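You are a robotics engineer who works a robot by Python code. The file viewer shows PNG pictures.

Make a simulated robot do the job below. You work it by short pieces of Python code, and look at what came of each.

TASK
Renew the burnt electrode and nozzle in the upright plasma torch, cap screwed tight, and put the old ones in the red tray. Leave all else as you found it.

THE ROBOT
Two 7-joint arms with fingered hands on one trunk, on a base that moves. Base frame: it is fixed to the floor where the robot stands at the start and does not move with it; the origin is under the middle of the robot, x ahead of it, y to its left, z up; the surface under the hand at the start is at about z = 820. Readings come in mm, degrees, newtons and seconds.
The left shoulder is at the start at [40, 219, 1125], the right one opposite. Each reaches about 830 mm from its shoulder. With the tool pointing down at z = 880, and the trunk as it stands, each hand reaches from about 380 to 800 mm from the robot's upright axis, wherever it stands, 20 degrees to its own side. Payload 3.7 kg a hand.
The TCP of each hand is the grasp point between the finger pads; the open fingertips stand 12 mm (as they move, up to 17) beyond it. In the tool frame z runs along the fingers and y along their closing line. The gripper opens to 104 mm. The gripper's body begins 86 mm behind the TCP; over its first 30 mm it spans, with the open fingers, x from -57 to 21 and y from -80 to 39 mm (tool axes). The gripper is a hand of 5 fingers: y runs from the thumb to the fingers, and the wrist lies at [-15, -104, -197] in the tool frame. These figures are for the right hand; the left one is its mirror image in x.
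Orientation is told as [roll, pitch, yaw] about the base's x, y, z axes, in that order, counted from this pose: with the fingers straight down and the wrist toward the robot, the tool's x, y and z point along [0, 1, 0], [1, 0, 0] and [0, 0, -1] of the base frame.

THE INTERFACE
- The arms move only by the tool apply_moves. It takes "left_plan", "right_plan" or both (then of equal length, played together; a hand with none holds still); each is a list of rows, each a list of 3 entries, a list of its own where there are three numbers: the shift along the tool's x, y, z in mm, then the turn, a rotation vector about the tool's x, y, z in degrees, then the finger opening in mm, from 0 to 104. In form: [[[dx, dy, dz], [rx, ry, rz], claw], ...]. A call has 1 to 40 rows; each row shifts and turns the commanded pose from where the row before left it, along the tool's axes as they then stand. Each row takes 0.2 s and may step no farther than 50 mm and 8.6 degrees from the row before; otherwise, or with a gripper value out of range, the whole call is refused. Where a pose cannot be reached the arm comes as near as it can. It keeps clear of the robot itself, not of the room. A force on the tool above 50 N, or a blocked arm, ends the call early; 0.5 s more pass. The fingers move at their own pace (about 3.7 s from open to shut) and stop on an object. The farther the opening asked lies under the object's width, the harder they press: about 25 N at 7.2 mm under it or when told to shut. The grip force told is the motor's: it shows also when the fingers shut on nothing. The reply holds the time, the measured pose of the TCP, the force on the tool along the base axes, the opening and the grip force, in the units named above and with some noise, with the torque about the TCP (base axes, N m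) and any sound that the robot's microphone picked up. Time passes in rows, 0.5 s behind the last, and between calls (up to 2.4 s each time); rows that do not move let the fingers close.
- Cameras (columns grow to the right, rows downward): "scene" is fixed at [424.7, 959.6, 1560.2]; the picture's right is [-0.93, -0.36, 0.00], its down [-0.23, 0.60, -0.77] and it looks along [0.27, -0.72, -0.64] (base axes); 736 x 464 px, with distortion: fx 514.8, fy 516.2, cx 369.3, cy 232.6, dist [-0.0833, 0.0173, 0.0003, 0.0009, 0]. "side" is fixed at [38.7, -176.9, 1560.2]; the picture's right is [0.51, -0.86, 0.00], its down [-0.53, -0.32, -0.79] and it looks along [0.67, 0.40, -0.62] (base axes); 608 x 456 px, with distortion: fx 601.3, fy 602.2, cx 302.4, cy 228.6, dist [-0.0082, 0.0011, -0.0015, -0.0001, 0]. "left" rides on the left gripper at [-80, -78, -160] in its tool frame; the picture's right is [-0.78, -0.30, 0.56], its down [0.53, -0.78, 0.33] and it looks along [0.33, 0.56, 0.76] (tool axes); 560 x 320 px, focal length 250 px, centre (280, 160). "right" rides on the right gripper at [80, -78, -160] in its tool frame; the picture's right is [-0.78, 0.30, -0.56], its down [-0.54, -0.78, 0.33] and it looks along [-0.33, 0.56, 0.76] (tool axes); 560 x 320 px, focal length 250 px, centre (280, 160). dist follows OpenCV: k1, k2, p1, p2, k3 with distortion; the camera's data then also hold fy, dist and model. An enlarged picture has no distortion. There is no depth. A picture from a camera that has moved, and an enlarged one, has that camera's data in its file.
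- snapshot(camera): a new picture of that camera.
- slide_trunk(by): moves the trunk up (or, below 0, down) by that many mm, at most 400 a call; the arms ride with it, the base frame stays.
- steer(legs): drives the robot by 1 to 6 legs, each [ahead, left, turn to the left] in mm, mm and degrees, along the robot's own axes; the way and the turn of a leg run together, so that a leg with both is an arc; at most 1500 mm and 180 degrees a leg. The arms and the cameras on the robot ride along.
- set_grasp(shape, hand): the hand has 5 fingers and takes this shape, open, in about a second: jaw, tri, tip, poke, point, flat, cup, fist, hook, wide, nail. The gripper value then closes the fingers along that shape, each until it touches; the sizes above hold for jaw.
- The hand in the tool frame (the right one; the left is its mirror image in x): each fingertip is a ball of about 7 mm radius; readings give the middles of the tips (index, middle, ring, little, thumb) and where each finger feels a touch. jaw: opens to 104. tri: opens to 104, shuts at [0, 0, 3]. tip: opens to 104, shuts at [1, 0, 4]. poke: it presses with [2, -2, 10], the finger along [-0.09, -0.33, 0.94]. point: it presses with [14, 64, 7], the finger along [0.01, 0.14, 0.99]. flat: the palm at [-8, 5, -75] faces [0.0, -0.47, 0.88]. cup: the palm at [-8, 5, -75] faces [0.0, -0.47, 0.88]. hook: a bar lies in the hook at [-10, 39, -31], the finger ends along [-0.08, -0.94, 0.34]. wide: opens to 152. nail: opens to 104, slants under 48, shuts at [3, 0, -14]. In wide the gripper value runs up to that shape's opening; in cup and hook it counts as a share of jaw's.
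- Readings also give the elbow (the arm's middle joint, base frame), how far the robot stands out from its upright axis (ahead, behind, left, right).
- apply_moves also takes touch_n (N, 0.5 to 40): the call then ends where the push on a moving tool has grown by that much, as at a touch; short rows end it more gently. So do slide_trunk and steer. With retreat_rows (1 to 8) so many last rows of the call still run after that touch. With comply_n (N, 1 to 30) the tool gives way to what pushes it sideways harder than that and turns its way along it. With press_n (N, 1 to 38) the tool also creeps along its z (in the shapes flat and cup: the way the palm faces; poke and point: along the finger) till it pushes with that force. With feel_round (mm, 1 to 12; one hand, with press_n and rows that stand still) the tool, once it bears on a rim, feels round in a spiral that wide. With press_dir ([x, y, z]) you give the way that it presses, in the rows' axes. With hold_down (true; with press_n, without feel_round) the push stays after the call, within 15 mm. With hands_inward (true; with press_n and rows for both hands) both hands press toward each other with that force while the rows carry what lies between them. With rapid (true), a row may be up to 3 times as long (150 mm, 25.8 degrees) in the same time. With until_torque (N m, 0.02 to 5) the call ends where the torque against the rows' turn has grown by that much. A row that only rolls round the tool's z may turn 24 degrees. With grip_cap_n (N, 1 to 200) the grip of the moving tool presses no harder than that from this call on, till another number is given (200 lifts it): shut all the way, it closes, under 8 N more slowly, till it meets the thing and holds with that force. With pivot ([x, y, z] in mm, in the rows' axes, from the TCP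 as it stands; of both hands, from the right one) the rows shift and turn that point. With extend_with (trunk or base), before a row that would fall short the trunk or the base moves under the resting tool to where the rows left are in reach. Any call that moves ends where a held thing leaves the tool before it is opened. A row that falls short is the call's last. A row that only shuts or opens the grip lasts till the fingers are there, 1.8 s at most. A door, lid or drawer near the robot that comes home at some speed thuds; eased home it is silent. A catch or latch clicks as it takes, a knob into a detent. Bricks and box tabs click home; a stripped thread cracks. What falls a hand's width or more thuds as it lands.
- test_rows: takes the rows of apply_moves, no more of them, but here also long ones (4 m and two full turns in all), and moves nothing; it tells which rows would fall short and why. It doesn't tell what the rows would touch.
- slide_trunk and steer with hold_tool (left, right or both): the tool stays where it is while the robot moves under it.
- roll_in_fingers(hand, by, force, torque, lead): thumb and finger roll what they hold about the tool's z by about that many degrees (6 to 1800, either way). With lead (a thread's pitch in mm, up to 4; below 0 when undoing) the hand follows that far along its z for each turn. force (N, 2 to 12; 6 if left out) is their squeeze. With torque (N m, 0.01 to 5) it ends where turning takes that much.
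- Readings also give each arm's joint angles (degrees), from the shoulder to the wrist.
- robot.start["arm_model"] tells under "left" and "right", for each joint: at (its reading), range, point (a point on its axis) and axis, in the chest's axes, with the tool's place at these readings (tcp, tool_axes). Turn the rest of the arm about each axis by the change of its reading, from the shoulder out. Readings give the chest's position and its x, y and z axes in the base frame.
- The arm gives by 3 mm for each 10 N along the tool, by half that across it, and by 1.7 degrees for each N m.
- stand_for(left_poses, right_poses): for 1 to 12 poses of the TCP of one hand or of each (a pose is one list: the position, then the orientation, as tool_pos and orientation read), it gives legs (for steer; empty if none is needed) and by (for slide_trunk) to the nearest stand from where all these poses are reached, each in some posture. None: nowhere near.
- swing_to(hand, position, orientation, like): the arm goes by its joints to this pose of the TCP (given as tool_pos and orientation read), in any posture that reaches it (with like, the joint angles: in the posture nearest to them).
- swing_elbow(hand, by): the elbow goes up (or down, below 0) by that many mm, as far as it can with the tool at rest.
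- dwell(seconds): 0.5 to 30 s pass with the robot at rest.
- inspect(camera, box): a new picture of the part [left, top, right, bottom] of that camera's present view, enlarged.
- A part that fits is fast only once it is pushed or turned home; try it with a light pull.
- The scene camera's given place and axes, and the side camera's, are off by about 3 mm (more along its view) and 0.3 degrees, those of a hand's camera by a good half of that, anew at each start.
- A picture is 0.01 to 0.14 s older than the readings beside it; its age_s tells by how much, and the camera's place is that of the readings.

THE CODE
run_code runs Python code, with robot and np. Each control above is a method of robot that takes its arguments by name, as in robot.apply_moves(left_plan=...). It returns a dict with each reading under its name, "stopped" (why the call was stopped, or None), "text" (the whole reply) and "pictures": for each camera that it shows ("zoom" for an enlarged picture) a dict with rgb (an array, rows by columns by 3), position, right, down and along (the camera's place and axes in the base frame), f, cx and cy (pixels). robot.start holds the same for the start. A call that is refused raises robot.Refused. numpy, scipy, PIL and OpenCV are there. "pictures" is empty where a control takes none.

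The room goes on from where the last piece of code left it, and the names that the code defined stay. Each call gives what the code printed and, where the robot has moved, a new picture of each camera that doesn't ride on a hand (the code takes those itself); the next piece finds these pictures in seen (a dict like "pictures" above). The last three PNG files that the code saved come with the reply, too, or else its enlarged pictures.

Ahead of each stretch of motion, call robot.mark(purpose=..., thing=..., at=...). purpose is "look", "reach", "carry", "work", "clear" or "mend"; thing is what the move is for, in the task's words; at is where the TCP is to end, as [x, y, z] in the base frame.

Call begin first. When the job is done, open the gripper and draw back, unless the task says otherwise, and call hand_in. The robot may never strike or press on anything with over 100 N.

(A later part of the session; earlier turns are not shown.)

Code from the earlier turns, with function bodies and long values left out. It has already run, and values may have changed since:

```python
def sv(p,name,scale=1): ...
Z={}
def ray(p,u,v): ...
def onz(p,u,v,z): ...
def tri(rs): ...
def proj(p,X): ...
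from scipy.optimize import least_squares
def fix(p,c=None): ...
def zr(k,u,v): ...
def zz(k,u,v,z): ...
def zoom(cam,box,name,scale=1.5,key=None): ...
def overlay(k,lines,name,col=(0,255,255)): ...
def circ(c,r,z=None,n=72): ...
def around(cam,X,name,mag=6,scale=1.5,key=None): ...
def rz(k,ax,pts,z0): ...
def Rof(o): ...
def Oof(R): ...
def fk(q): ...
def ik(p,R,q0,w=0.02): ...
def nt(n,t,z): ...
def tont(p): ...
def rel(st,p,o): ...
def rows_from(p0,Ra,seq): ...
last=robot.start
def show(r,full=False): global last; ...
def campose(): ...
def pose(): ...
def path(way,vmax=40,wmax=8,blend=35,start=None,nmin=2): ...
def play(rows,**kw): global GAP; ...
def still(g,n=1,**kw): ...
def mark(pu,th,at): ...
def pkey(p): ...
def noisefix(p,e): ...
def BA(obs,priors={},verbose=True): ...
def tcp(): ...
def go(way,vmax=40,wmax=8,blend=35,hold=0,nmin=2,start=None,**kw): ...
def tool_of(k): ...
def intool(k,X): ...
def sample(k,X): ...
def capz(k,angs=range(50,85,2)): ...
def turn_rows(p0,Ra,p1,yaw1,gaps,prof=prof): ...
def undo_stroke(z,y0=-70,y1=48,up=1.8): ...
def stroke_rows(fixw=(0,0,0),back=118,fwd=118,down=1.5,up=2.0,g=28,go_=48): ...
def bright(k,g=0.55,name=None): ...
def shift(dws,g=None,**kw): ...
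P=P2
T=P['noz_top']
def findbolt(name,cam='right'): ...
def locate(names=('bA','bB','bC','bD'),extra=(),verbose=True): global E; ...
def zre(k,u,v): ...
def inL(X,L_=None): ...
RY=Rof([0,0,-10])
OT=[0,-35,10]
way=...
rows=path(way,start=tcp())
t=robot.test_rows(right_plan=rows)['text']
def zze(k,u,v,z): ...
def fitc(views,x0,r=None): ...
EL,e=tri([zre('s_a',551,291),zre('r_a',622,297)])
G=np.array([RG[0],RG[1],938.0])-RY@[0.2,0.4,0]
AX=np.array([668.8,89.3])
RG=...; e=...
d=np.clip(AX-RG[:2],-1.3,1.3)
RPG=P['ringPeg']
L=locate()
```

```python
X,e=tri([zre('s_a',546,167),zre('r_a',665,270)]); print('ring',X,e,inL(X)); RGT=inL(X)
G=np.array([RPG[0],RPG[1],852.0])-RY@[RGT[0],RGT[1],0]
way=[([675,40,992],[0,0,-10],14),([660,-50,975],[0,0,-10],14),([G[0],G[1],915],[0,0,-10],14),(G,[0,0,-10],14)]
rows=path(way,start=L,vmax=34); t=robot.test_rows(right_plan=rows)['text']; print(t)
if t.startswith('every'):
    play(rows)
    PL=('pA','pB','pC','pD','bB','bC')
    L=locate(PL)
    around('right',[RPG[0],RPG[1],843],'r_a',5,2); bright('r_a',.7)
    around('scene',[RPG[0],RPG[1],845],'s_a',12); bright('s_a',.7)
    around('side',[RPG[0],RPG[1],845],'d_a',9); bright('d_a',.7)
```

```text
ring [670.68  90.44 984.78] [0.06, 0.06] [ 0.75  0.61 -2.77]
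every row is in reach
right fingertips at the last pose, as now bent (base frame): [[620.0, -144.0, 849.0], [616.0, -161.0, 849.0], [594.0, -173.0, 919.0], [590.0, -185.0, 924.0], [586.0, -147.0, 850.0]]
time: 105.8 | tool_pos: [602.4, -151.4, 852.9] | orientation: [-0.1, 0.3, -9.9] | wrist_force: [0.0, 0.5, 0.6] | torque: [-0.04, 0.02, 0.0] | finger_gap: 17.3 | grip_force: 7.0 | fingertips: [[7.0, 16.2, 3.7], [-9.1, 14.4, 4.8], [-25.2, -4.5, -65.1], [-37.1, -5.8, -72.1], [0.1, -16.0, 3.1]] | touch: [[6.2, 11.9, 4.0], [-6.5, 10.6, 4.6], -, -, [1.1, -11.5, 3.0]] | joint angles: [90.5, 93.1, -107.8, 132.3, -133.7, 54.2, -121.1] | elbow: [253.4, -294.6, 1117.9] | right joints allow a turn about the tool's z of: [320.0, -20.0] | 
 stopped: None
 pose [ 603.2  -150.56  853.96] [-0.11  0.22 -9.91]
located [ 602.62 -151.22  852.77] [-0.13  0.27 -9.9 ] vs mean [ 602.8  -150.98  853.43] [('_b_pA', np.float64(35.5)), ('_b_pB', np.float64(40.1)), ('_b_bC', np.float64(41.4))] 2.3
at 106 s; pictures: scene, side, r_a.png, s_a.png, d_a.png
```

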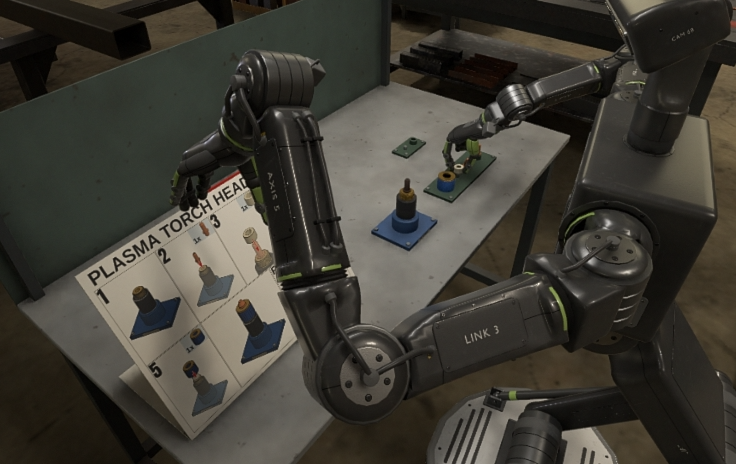

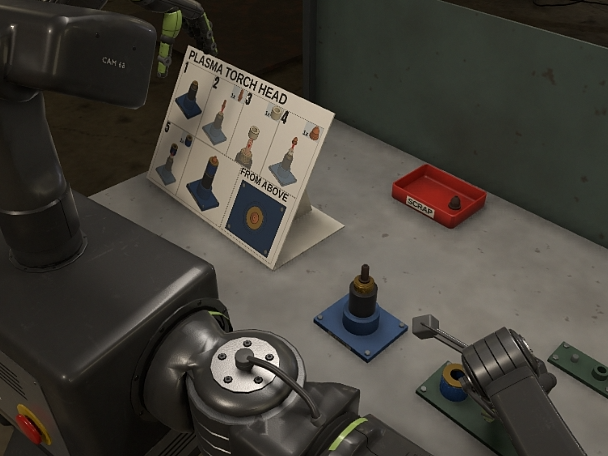

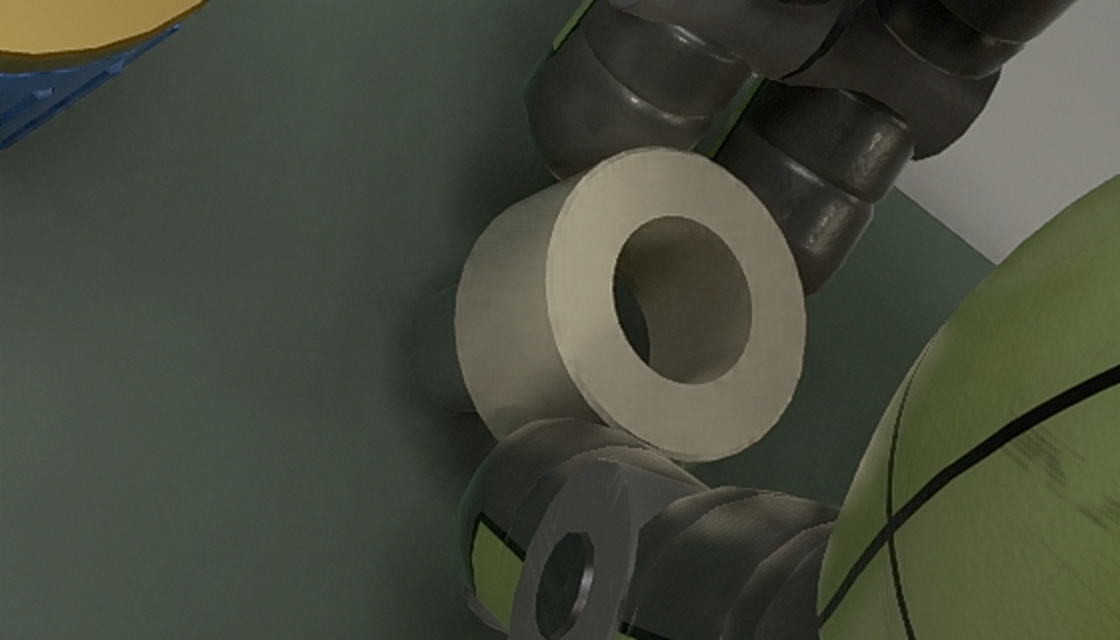

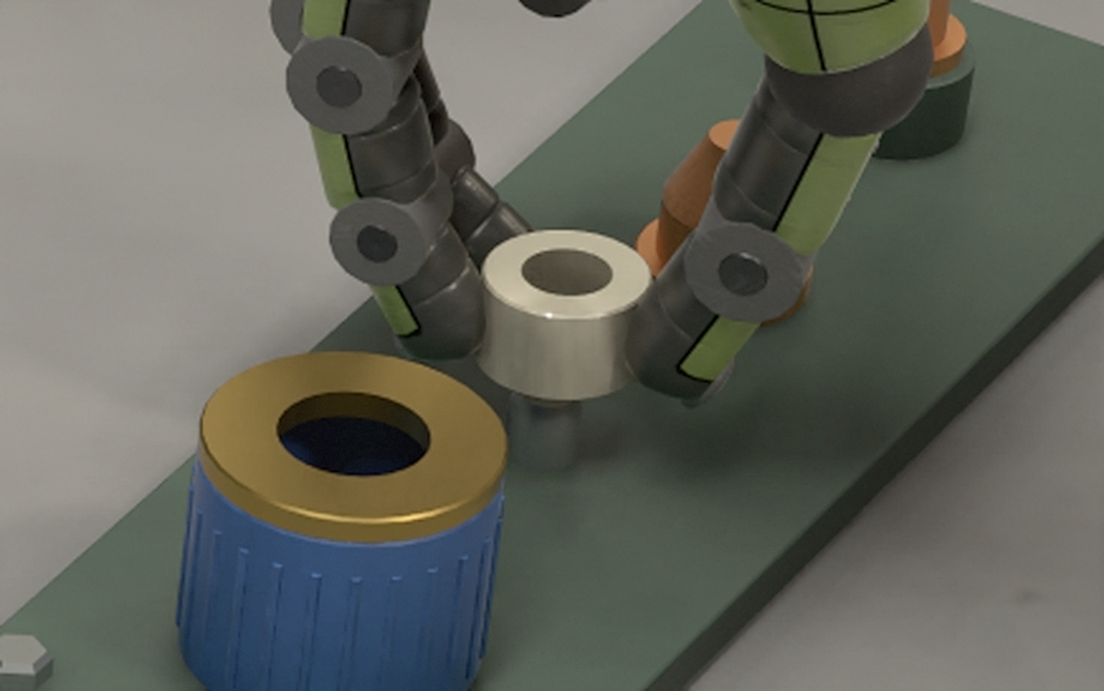

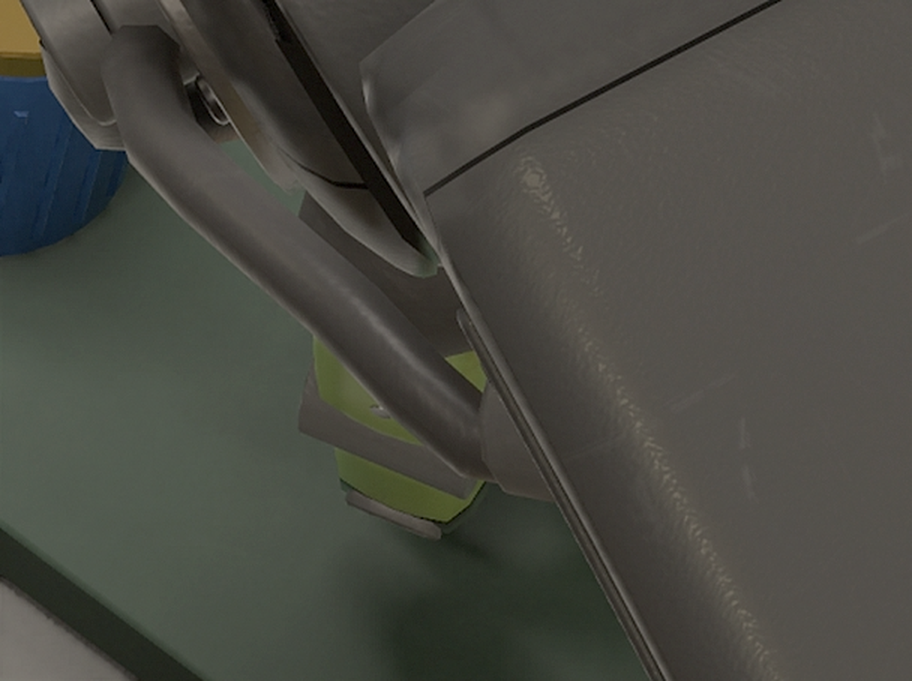

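```python
X,e=tri([zre('s_a',567,272),zre('r_a',682,299)]); print('ring',X,e,inL(X))
d=RPG[:2]-X[:2]; print(d); RGT=inL(X)
shift([[d[0]*.6,d[1]*.6,-1.2],[d[0]*.4,d[1]*.4,-1.8]])
L=locate(PL); X=L[0]+L[1]@RGT; d=RPG[:2]-X[:2]; print(X,d)
if np.linalg.norm(d)<1.5:
    h=X[2]-14-827.1
    shift([[d[0],d[1],-1.5],[0,0,-3],[0,0,-3],[0,0,-(h-9.5)],[0,0,-1.2],[0,0,-0.8]],touch_n=2.5)
    L=locate(PL)
around('right',[RPG[0],RPG[1],843],'r_a',5,2); bright('r_a',.7)
around('scene',[RPG[0],RPG[1],845],'s_a',12); bright('s_a',.7)
around('side',[T[0],T[1],935],'d_a',9); bright('d_a',.7)
```

```text
ring [ 604.08 -151.19  854.97] [0.04, 0.04] [ 0.28  1.42 -2.21]
[0.4  3.56]
time: 107.1 | tool_pos: [603.2, -145.9, 849.5] | orientation: [-0.1, 0.3, -9.9] | wrist_force: [0.0, 0.6, -0.2] | torque: [0.02, -0.02, -0.01] | finger_gap: 17.3 | grip_force: 7.5 | fingertips: [[7.0, 16.2, 3.7], [-9.1, 14.4, 4.8], [-25.2, -4.5, -65.1], [-37.1, -5.8, -72.1], [0.1, -16.0, 3.1]] | touch: [[7.2, 11.6, 4.0], [-6.2, 11.0, 3.8], -, -, [1.3, -10.9, 3.5]] | joint angles: [90.0, 92.2, -108.2, 132.6, -135.2, 54.3, -119.2] | elbow: [259.3, -295.1, 1117.0] | right joints allow a turn about the tool's z of: [320.0, -30.0] | 
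 stopped: None
 pose [ 602.29 -145.04  848.85] [-0.03  0.14 -9.88]
located [ 603.24 -146.55  849.01] [-0.07  0.22 -9.92] vs mean [ 602.74 -145.47  849.17] [('_b_pA', np.float64(37.1)), ('_b_pB', np.float64(39.7)), ('_b_bC', np.float64(41.5))] 4.0
[ 604.69 -146.52  851.22] [-0.22 -1.11]
time: 108.8 | tool_pos: [602.8, -147.2, 840.1] | orientation: [-0.1, 0.3, -9.9] | wrist_force: [0.4, 0.6, 1.2] | torque: [0.0, 0.01, 0.02] | finger_gap: 17.2 | grip_force: 6.7 | fingertips: [[7.0, 16.2, 3.7], [-9.2, 15.0, 4.1], [-25.2, -4.5, -65.1], [-37.1, -5.8, -72.1], [0.1, -16.0, 3.1]] | touch: [[6.1, 11.9, 3.9], [-7.3, 10.3, 5.4], -, -, [1.4, -11.2, 3.2]] | joint angles: [88.8, 91.7, -109.1, 131.9, -137.2, 53.0, -118.0] | elbow: [259.3, -297.3, 1118.8] | right joints allow a turn about the tool's z of: [320.0, -30.0] | 
 stopped: None
 pose [ 604.37 -147.19  839.61] [-0.02  0.24 -9.8 ]
located [ 603.89 -146.89  839.77] [-0.06  0.27 -9.84] vs mean [ 603.58 -147.19  839.86] [('_b_pA', np.float64(36.4)), ('_b_pB', np.float64(39.4))] 0.8
at 109 s; pictures: scene, side, r_a.png, s_a.png, d_a.png
```

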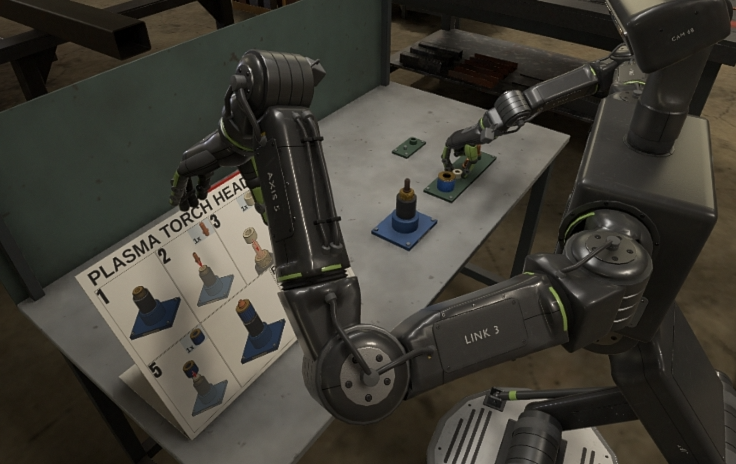

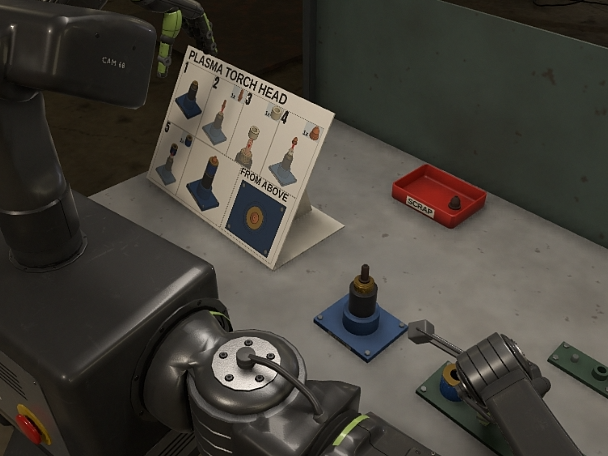

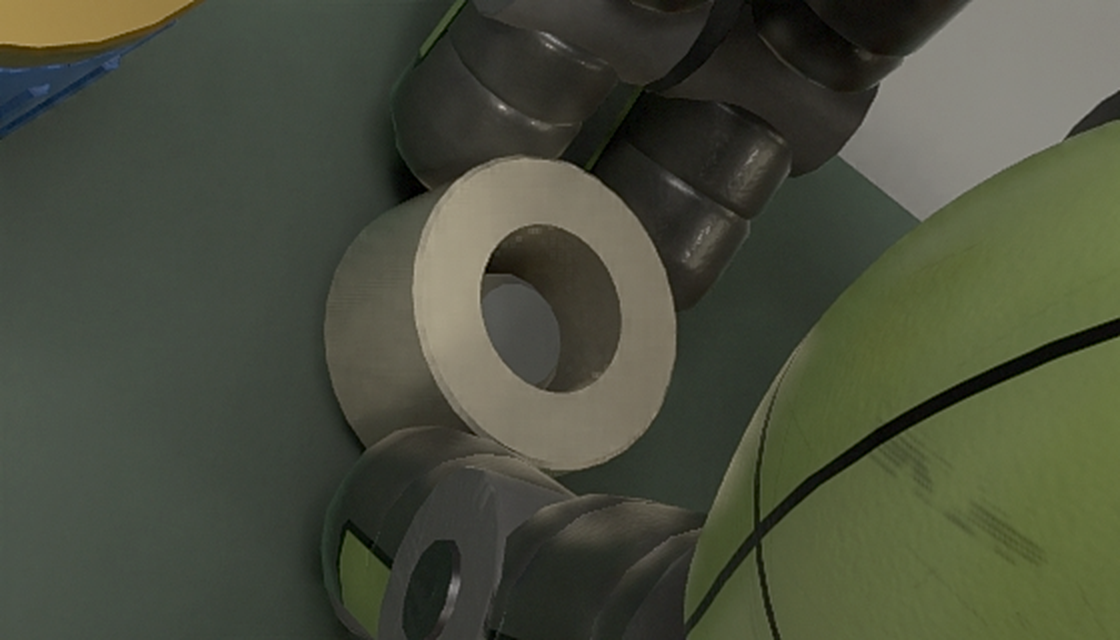

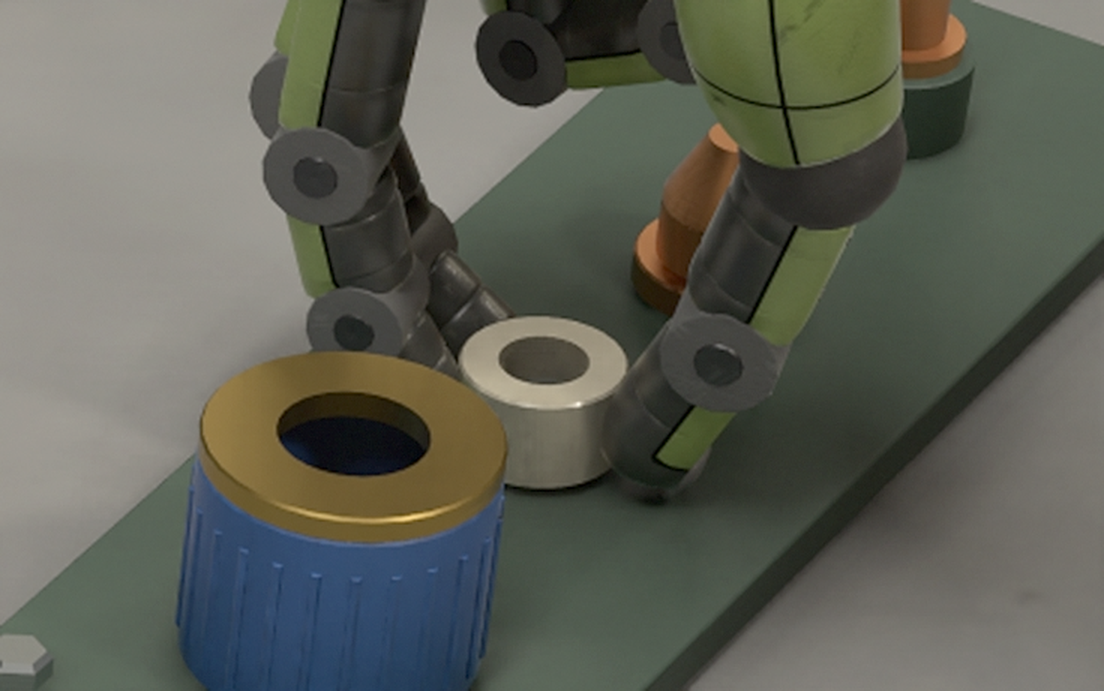

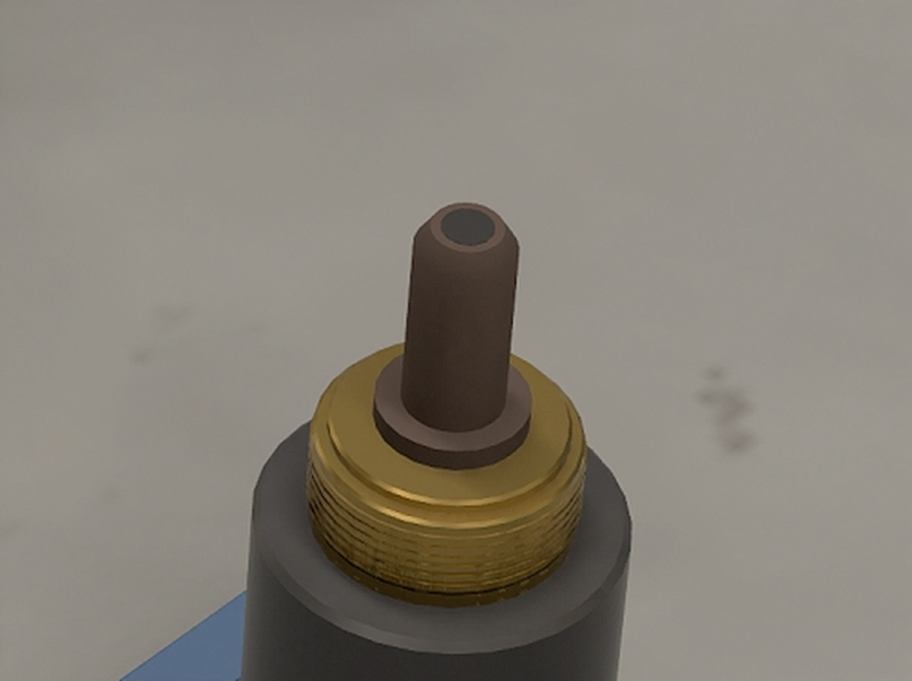

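```python
X,e=tri([zre('s_a',544,360),zre('r_a',551,308)]); print('ring',X,e,inL(X)); RINGPOSE=L
mark('clear','swirl ring',L[0])
still(30)
mark('reach','burnt electrode',[AX[0],AX[1],943])
G=np.array([AX[0],AX[1],964])-RY@[0.4,0.9,0]
way=[(L[0]+[0,0,75],[0,0,-10],30),([662,-45,990],[0,0,-10],28),([G[0]+2,G[1]-2,1000],[0,0,-10],22),(G,[0,0,-10],22)]
rows=path(way,start=L,vmax=34); t=robot.test_rows(right_plan=rows)['text']; print(t)
if t.startswith('every'):
    play(rows); L=locate()
    around('right',[T[0],T[1],940],'r_a',5,2); bright('r_a',.7)
    around('scene',[T[0],T[1],945],'s_a',12); bright('s_a',.7)
```

```text
ring [ 604.91 -146.64  842.7 ] [0.07, 0.07] [ 0.41  0.95 -2.94]
time: 110.1 | tool_pos: [602.6, -147.6, 840.2] | orientation: [-0.1, 0.3, -9.9] | wrist_force: [-0.7, -0.7, -0.2] | mean force: [-0.16, 0.04, 0.07] | torque: [-0.02, -0.01, 0.01] | finger_gap: 29.7 | grip_force: 0.1 | fingertips: [[8.8, 21.7, 3.7], [-9.4, 21.7, 4.0], [-25.5, -6.7, -59.0], [-36.3, -7.7, -65.0], [-0.6, -23.2, 2.9]] | joint angles: [88.8, 91.7, -109.0, 131.8, -137.1, 53.0, -118.1] | elbow: [259.3, -297.3, 1118.8] | right joints allow a turn about the tool's z of: [320.0, -30.0] | 
 stopped: None
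 pose [ 604.15 -147.63  839.63] [-0.02  0.22 -9.83]
every row is in reach
right fingertips at the last pose, as now bent (base frame): [[690.0, 94.0, 960.0], [686.0, 76.0, 960.0], [655.0, 66.0, 1023.0], [652.0, 54.0, 1029.0], [644.0, 93.0, 961.0]]
time: 113.7 | tool_pos: [667.7, 88.6, 964.5] | orientation: [-0.2, -0.4, -9.9] | wrist_force: [-0.3, 0.4, -0.1] | torque: [-0.02, -0.02, 0.0] | finger_gap: 21.1 | grip_force: 0.1 | fingertips: [[9.0, 17.8, 3.9], [-9.1, 17.1, 4.3], [-24.3, -7.1, -55.6], [-35.9, -7.9, -61.7], [-0.2, -19.0, 2.8]] | joint angles: [105.3, 41.4, -98.4, 131.0, -117.7, 87.3, -84.0] | elbow: [503.2, -194.0, 1188.0] | right joints allow a turn about the tool's z of: [290.0, -60.0] | 
 stopped: None
 pose [668.45  87.94 964.52] [-0.29 -0.44 -9.89]
located [668.6   88.33 963.91] [-0.24 -0.44 -9.91] vs mean [668.08  88.27 964.51] [('_b_bA', np.float64(39.8)), ('_b_bB', np.float64(39.8)), ('_b_bD', np.float64(40.0))] 2.5
at 114 s; pictures: scene, side, r_a.png, s_a.png
```

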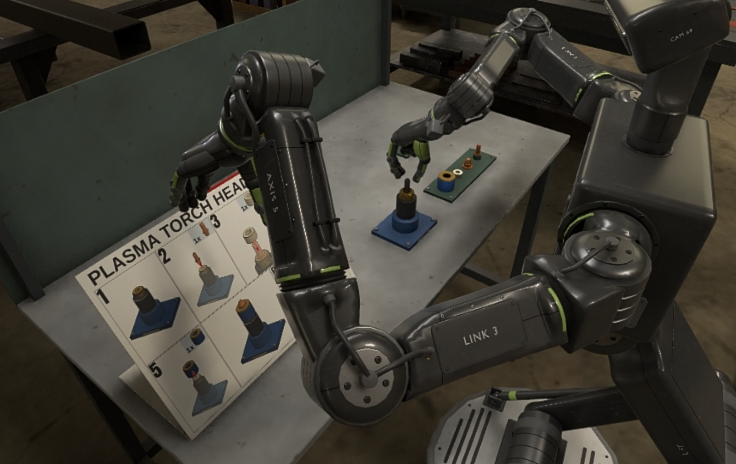

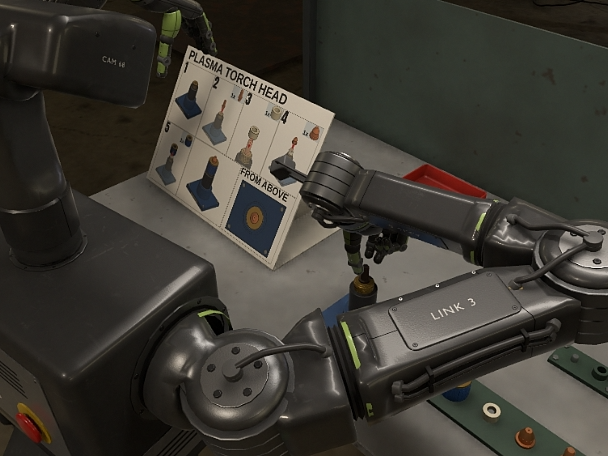

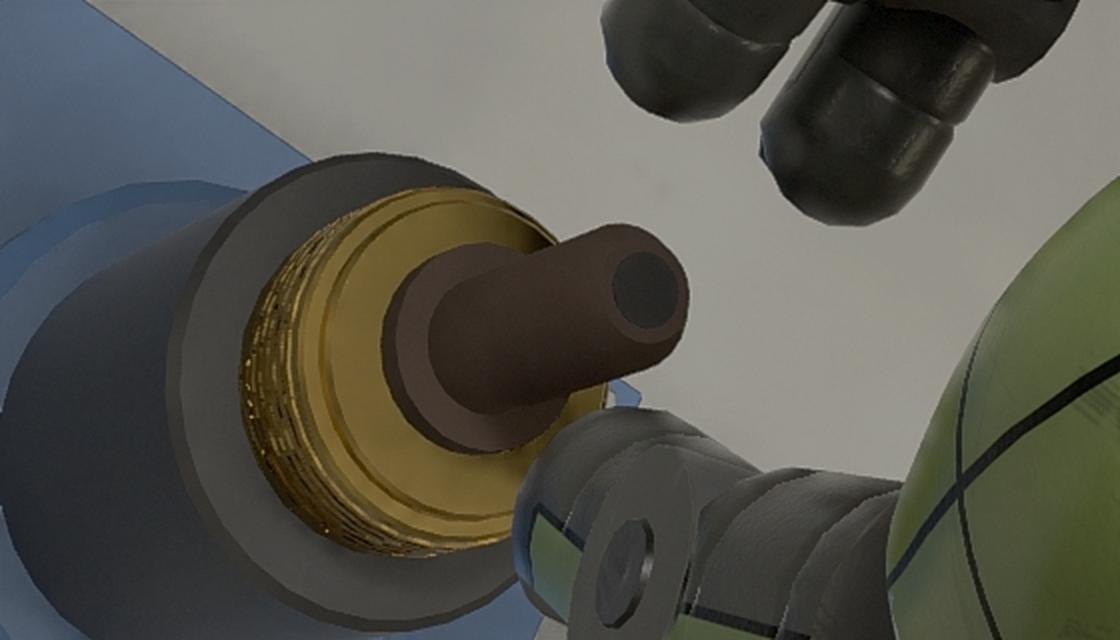

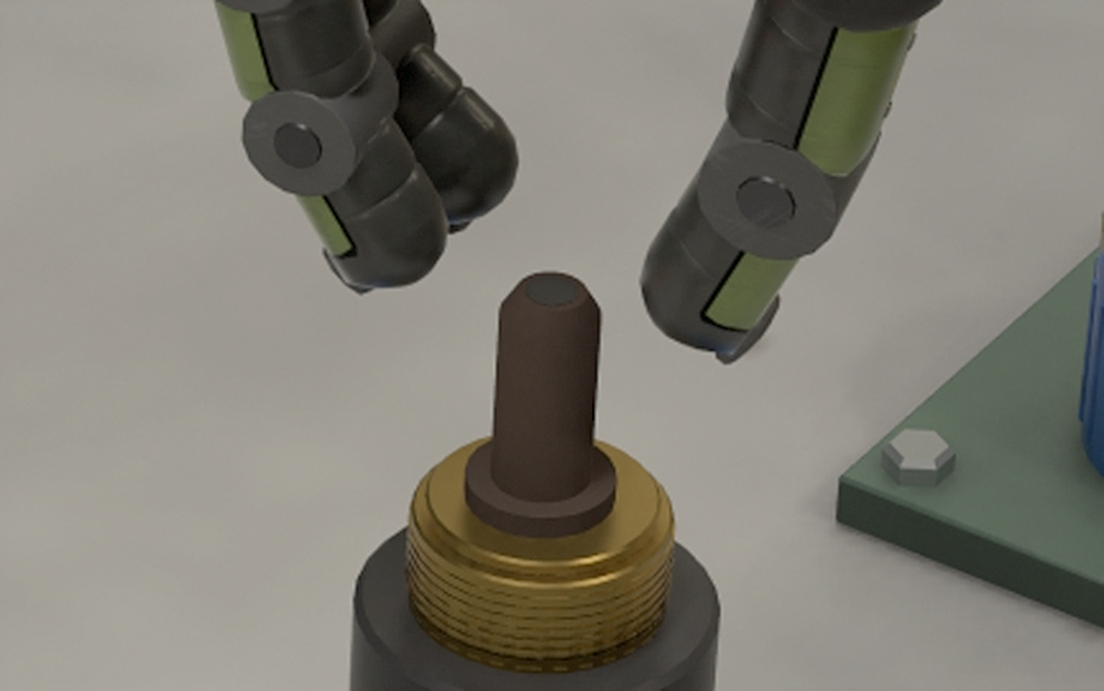

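```python
EL,e=tri([zre('s_a',550,290),zre('r_a',645,289)]); print('el',EL,e); EL_OLD=EL.copy()
Z['s_oldel']=Z['s_a']
G=np.array([EL[0],EL[1],941.5])-RY@[0.4,1.1,0]
go([(G,[0,0,-10],22)],vmax=10,start=L)
still(0,1,grip_cap_n=7)
L=locate()
around('right',[T[0],T[1],940],'r_a',5,2); bright('r_a',.7)
around('scene',[T[0],T[1],945],'s_a',12); bright('s_a',.7)
```

```text
el [669.2   89.53 952.84] [0.09, 0.09]
time: 115.0 | tool_pos: [666.5, 88.8, 942.0] | orientation: [0.1, -0.1, -10.1] | wrist_force: [-0.1, -0.5, 0.0] | torque: [0.02, -0.02, 0.03] | finger_gap: 21.1 | grip_force: 0.1 | fingertips: [[9.0, 17.8, 3.9], [-9.1, 17.1, 4.3], [-24.3, -7.1, -55.6], [-35.9, -7.9, -61.7], [-0.2, -19.0, 2.8]] | joint angles: [102.3, 41.2, -100.2, 131.5, -121.6, 86.2, -82.2] | elbow: [508.7, -196.5, 1176.7] | right joints allow a turn about the tool's z of: [290.0, -60.0] | 
 stopped: None
 pose [666.97  90.59 941.76] [ 0.11 -0.16 -9.89]
time: 116.5 | tool_pos: [666.5, 88.7, 942.0] | orientation: [0.1, -0.1, -10.0] | wrist_force: [0.7, 0.0, 0.2] | mean force: [0.07, -0.23, 0.1] | torque: [-0.03, 0.02, 0.01] | finger_gap: 2.8 | grip_force: 5.1 | fingertips: [[9.7, 9.1, 4.2], [-9.4, 7.2, 3.4], [-24.0, -7.1, -59.9], [-35.9, -7.6, -66.1], [-0.3, -9.8, 2.5]] | touch: [[4.9, 5.0, 3.5], [-3.4, 4.1, 4.0], -, -, [1.1, -4.9, 3.2]] | joint angles: [102.3, 41.2, -100.2, 131.5, -121.6, 86.2, -82.2] | elbow: [508.7, -196.5, 1176.7] | right joints allow a turn about the tool's z of: [290.0, -60.0] | 
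 stopped: None
 pose [667.12  90.49 941.68] [ 0.11 -0.17 -9.88]
located [667.12  89.54 941.12] [ 0.11 -0.14 -9.94] vs mean [666.81  89.6  941.84] [('_b_bA', np.float64(39.9)), ('_b_bB', np.float64(40.1)), ('_b_bD', np.float64(40.1))] 2.4
at 116 s; pictures: scene, side, r_a.png, s_a.png
```

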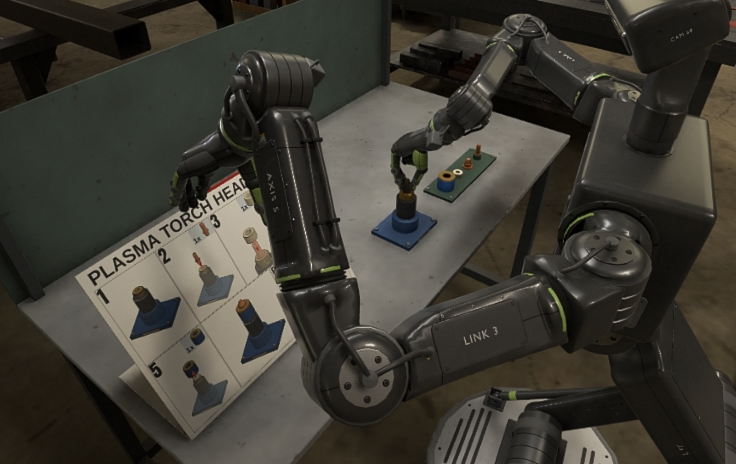

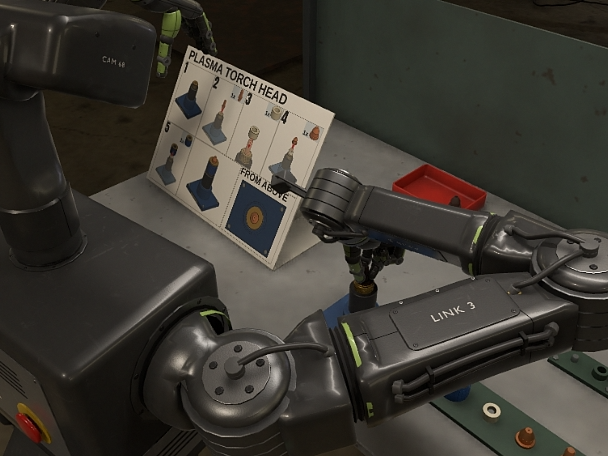

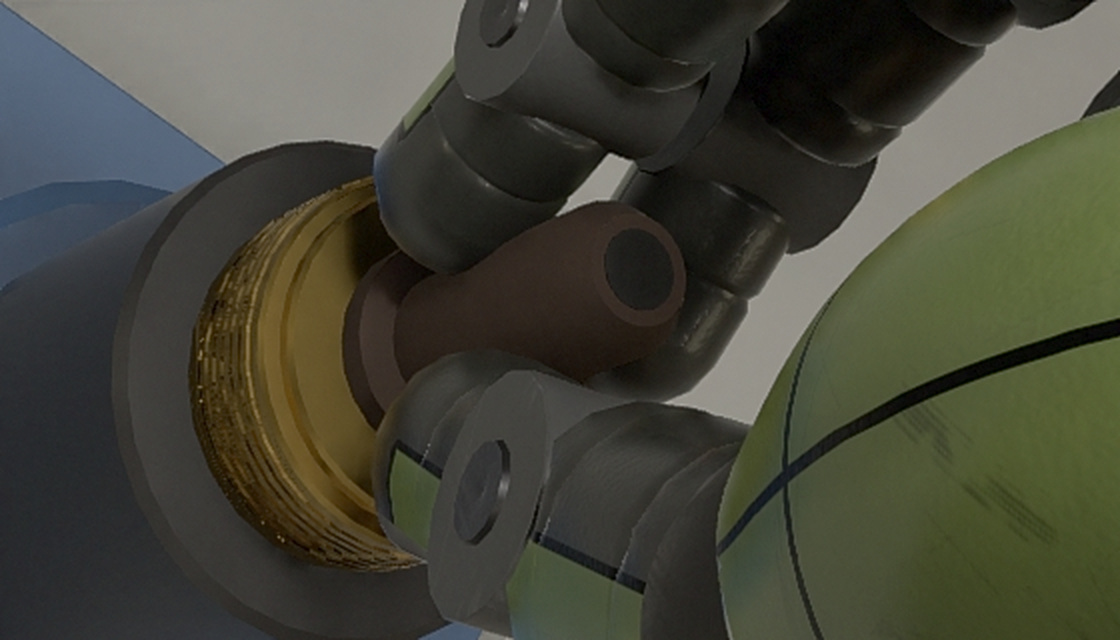

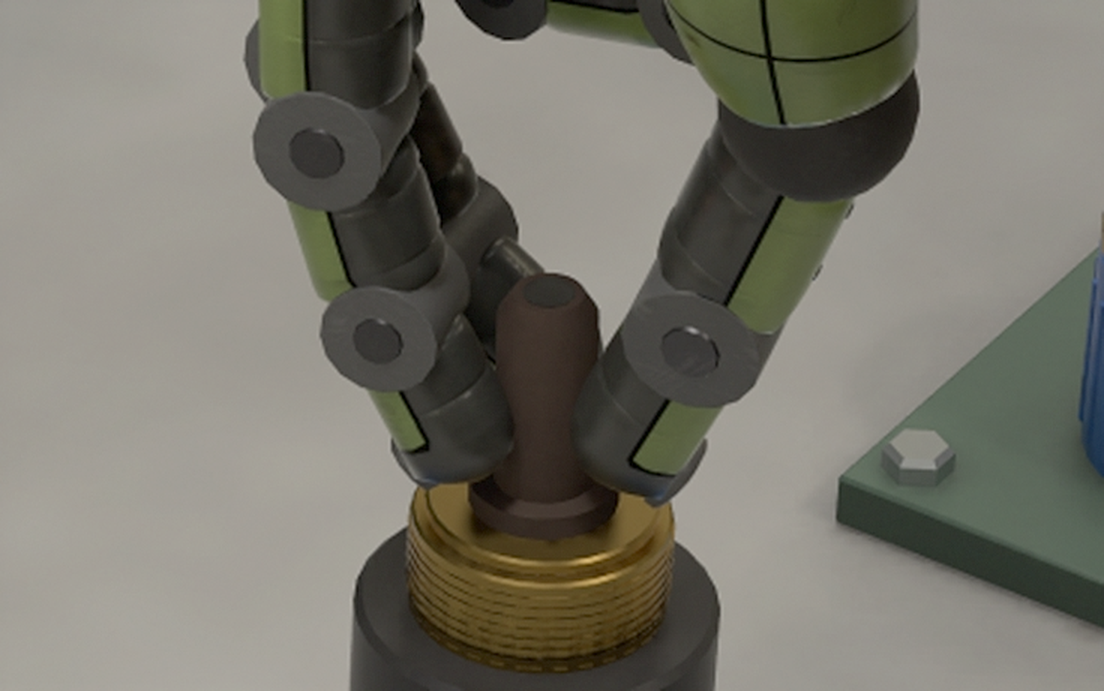

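```python
X,e=tri([zre('s_a',547,291),zre('r_a',639,268)]); print('el',X,e,inL(X))
mark('carry','burnt electrode',nt(997,375,868))
shift([[0,0,1.5],[0,0,3],[0,0,4.5],[0,0,5],[0,0,5],[0,0,5],[0,0,5],[0,0,4]],touch_n=6)
L=locate()
around('right',[T[0],T[1],950],'r_a',4,2); bright('r_a',.6)
around('scene',[T[0],T[1],955],'s_a',11); bright('s_a',.7)
around('side',[T[0],T[1],950],'d_a',9); bright('d_a',.6)
```

```text
el [669.34  90.39 953.21] [0.07, 0.07] [  1.25   2.07 -12.08]
time: 118.5 | tool_pos: [667.2, 90.7, 974.6] | orientation: [0.1, -0.2, -10.0] | wrist_force: [-0.4, -0.8, -0.9] | torque: [0.0, -0.03, 0.05] | finger_gap: 2.5 | grip_force: 5.0 | fingertips: [[9.7, 9.1, 4.2], [-9.4, 7.2, 3.4], [-25.4, -5.2, -64.0], [-37.0, -5.6, -69.4], [-0.3, -9.8, 2.5]] | touch: [[4.7, 5.0, 3.7], [-5.1, 5.1, 4.2], -, -, [1.5, -3.8, 3.2]] | joint angles: [106.0, 41.3, -96.7, 130.7, -115.6, 88.0, -84.6] | elbow: [503.0, -193.6, 1192.9] | right joints allow a turn about the tool's z of: [290.0, -60.0] | 
 stopped: None
 pose [668.34  90.24 974.62] [ 0.17 -0.19 -9.97]
located [667.32  90.6  973.98] [ 0.13 -0.17 -9.97] vs mean [667.77  90.47 974.61] [('_b_bA', np.float64(39.6)), ('_b_bB', np.float64(39.1)), ('_b_bD', np.float64(40.2))] 2.1
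at 119 s; pictures: scene, side, r_a.png, s_a.png, d_a.png
```

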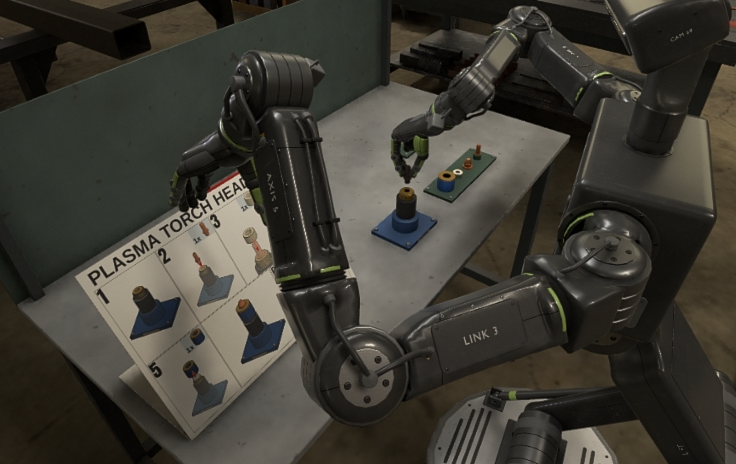

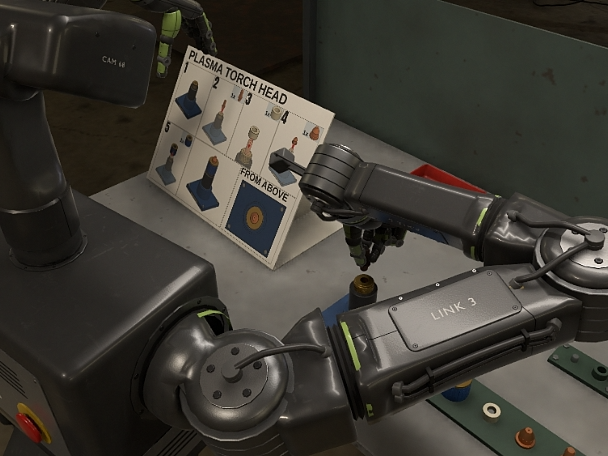

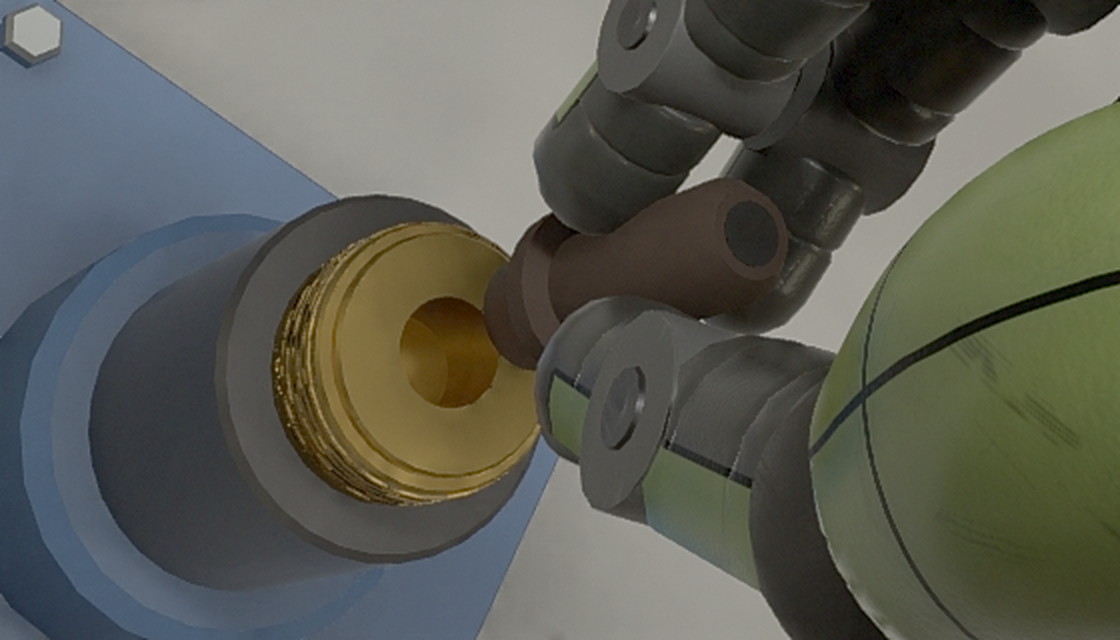

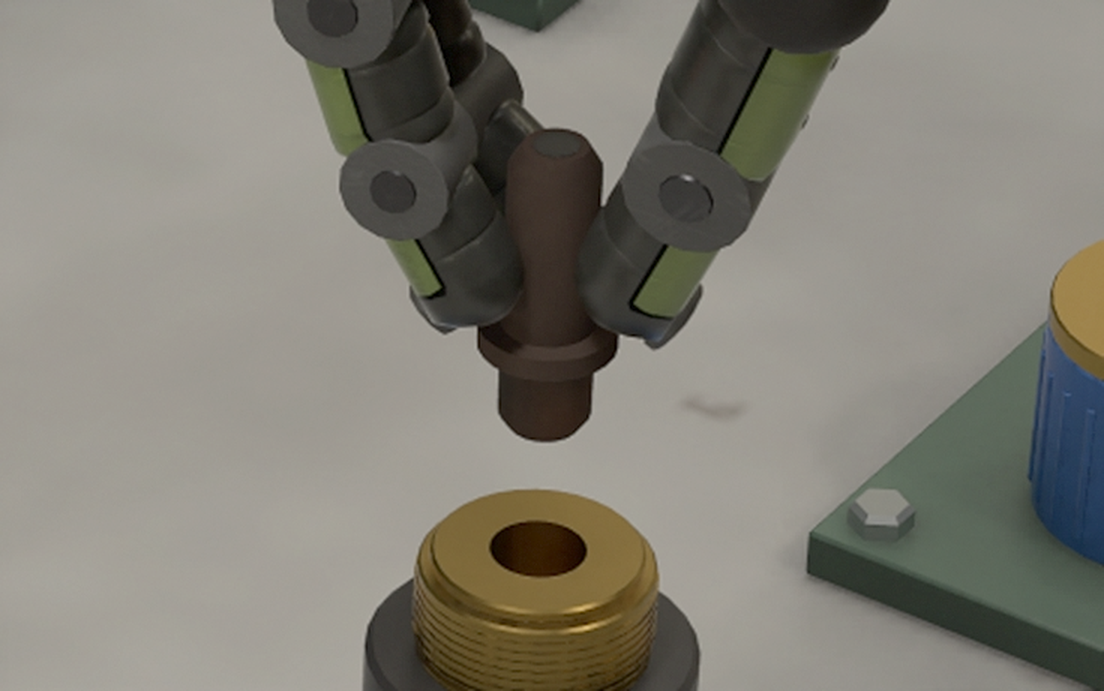

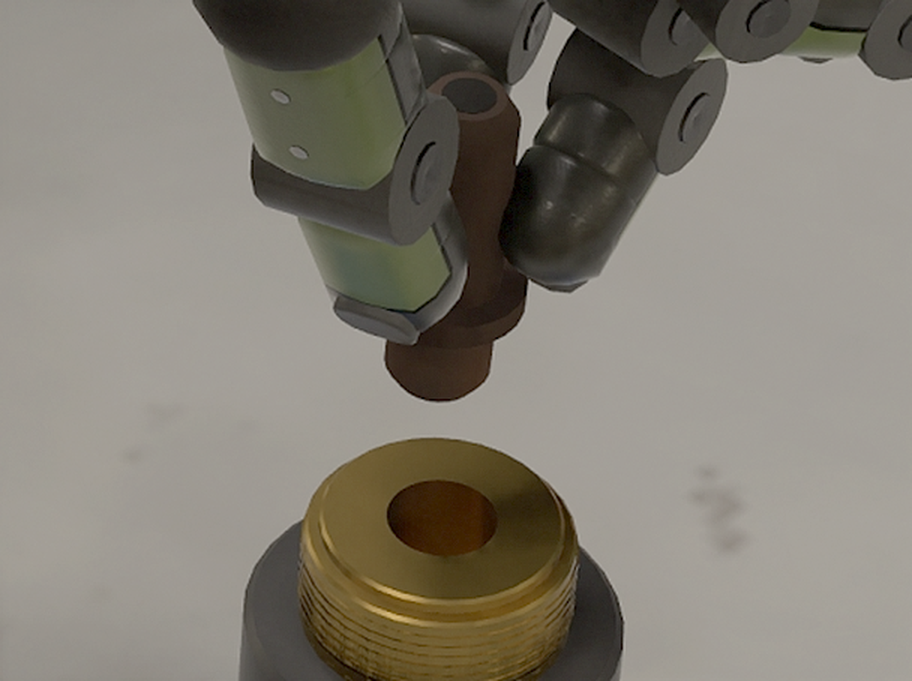

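```python
BO,e=fitc([('s_a',[(490,547),(587,550),(538,521),(539,576)]),('d_a',[(387,515),(497,521),(440,480),(444,555)]),('r_a',[(400,350),(446,297),(452,408),(492,380)])],[669,89,923,6.4]);print('bore',BO,e)
print(tri([zre('s_a',538.5,548.5),zre('d_a',442,517.5)]),tri([zre('s_a',538.5,548.5),zre('r_a',449,352.5)]))
BORE=tri([zre('s_a',538.5,548.5),zre('d_a',442,517.5)])[0]
X,e=tri([zre('s_a',556,145),zre('d_a',469,96),zre('r_a',752,234)]); print('el',X,e,inL(X))
around('side',nt(1000,360,835),'d_tr',6)
way=[(nt(630,263,1010),[0,-1,-9],0),(nt(890,345,980),[0,-28,8],0),(nt(985,376,900),[0,-35,13],0),(nt(991,378,866),[0,-35,13],0)]
rows=path(way,start=L,vmax=34); t=robot.test_rows(right_plan=rows)['text']; print(t)
```

```text
bore [668.9   88.93 923.11   6.27] 0.23
(array([668.89,  88.82, 923.08]), [0.02, 0.02]) (array([668.7 ,  89.38, 923.5 ]), [0.05, 0.05])
el [669.3   90.23 985.38] [0.17, 0.11, 0.09] [ -0.     2.05 -11.39]
every row is in reach
right fingertips at the last pose, as now bent (base frame): [[1061.0, 114.0, 867.0], [1063.0, 96.0, 866.0], [1019.0, 69.0, 915.0], [1018.0, 57.0, 918.0], [1047.0, 101.0, 857.0]]
at 119 s; pictures: scene, side, d_tr.png
```

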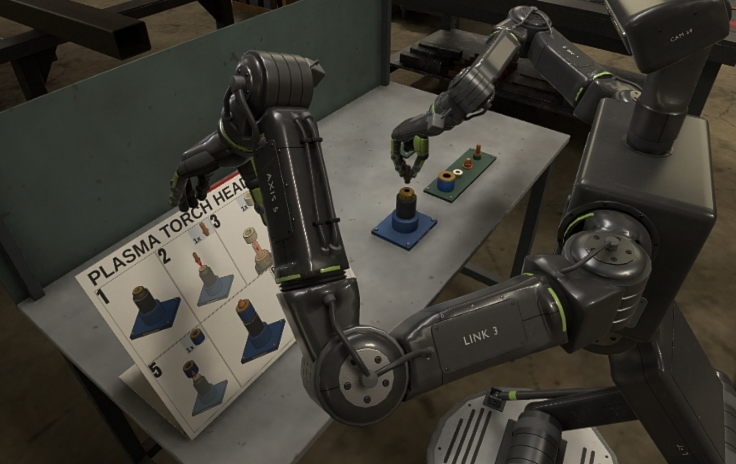

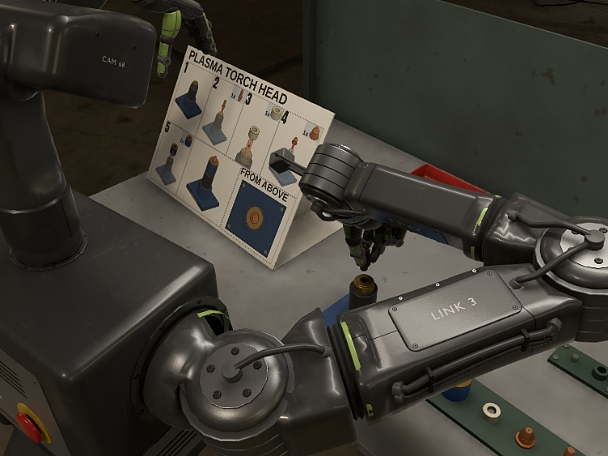

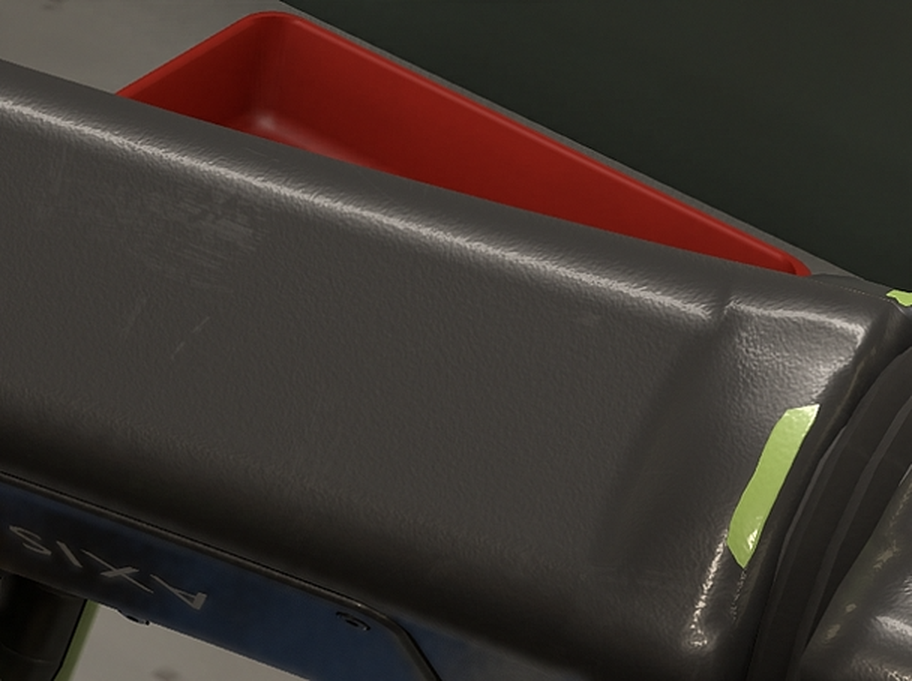

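```python
mark('carry','burnt electrode',nt(991,378,866))
play(rows)
around('right',nt(1000,370,840),'r_b',2,2); bright('r_b',.7)
if not last['stopped'] and np.linalg.norm(tcp()[0]-nt(991,378,866))<6:
    mark('clear','burnt electrode',nt(991,378,866))
    still(22)
around('right',nt(1000,370,840),'r_a',2,2); bright('r_a',.7)
```

```text
time: 122.4 | tool_pos: [1056.3, 102.4, 864.9] | orientation: [0.2, -34.7, 12.8] | wrist_force: [0.3, -0.4, -0.3] | torque: [-0.03, -0.03, 0.01] | finger_gap: 3.0 | grip_force: 5.6 | fingertips: [[8.6, 8.5, 4.7], [-9.4, 7.2, 3.4], [-25.4, -5.2, -64.0], [-36.7, -5.6, -70.2], [0.3, -10.9, 2.3]] | touch: [[4.9, 4.9, 4.0], [-4.5, 4.5, 3.6], -, -, [0.1, -5.2, 2.8]] | joint angles: [77.8, 4.0, -104.9, 23.6, -147.1, 1.7, -112.6] | elbow: [588.0, -6.9, 1054.1] | right joints allow a turn about the tool's z of: [0.0, 0.0] | 
 stopped: None
 pose [1057.34  102.55  865.87] [  0.22 -34.71  12.89]
time: 124.1 | tool_pos: [1056.3, 102.6, 865.0] | orientation: [0.2, -34.5, 12.7] | wrist_force: [0.4, -0.4, 0.4] | mean force: [0.13, -0.12, -0.41] | torque: [0.01, -0.01, 0.0] | finger_gap: 20.8 | grip_force: 0.1 | fingertips: [[8.5, 18.2, 3.1], [-9.2, 17.8, 4.2], [-24.9, -7.4, -54.9], [-35.4, -6.6, -61.7], [0.4, -19.7, 3.1]] | joint angles: [77.8, 4.0, -104.9, 23.6, -147.1, 1.8, -112.6] | elbow: [588.0, -6.9, 1054.1] | right joints allow a turn about the tool's z of: [0.0, 0.0] | 
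 stopped: None
 pose [1057.31  102.85  865.87] [  0.19 -34.7   12.9 ]
at 124 s; pictures: scene, side, r_b.png, r_a.png
```

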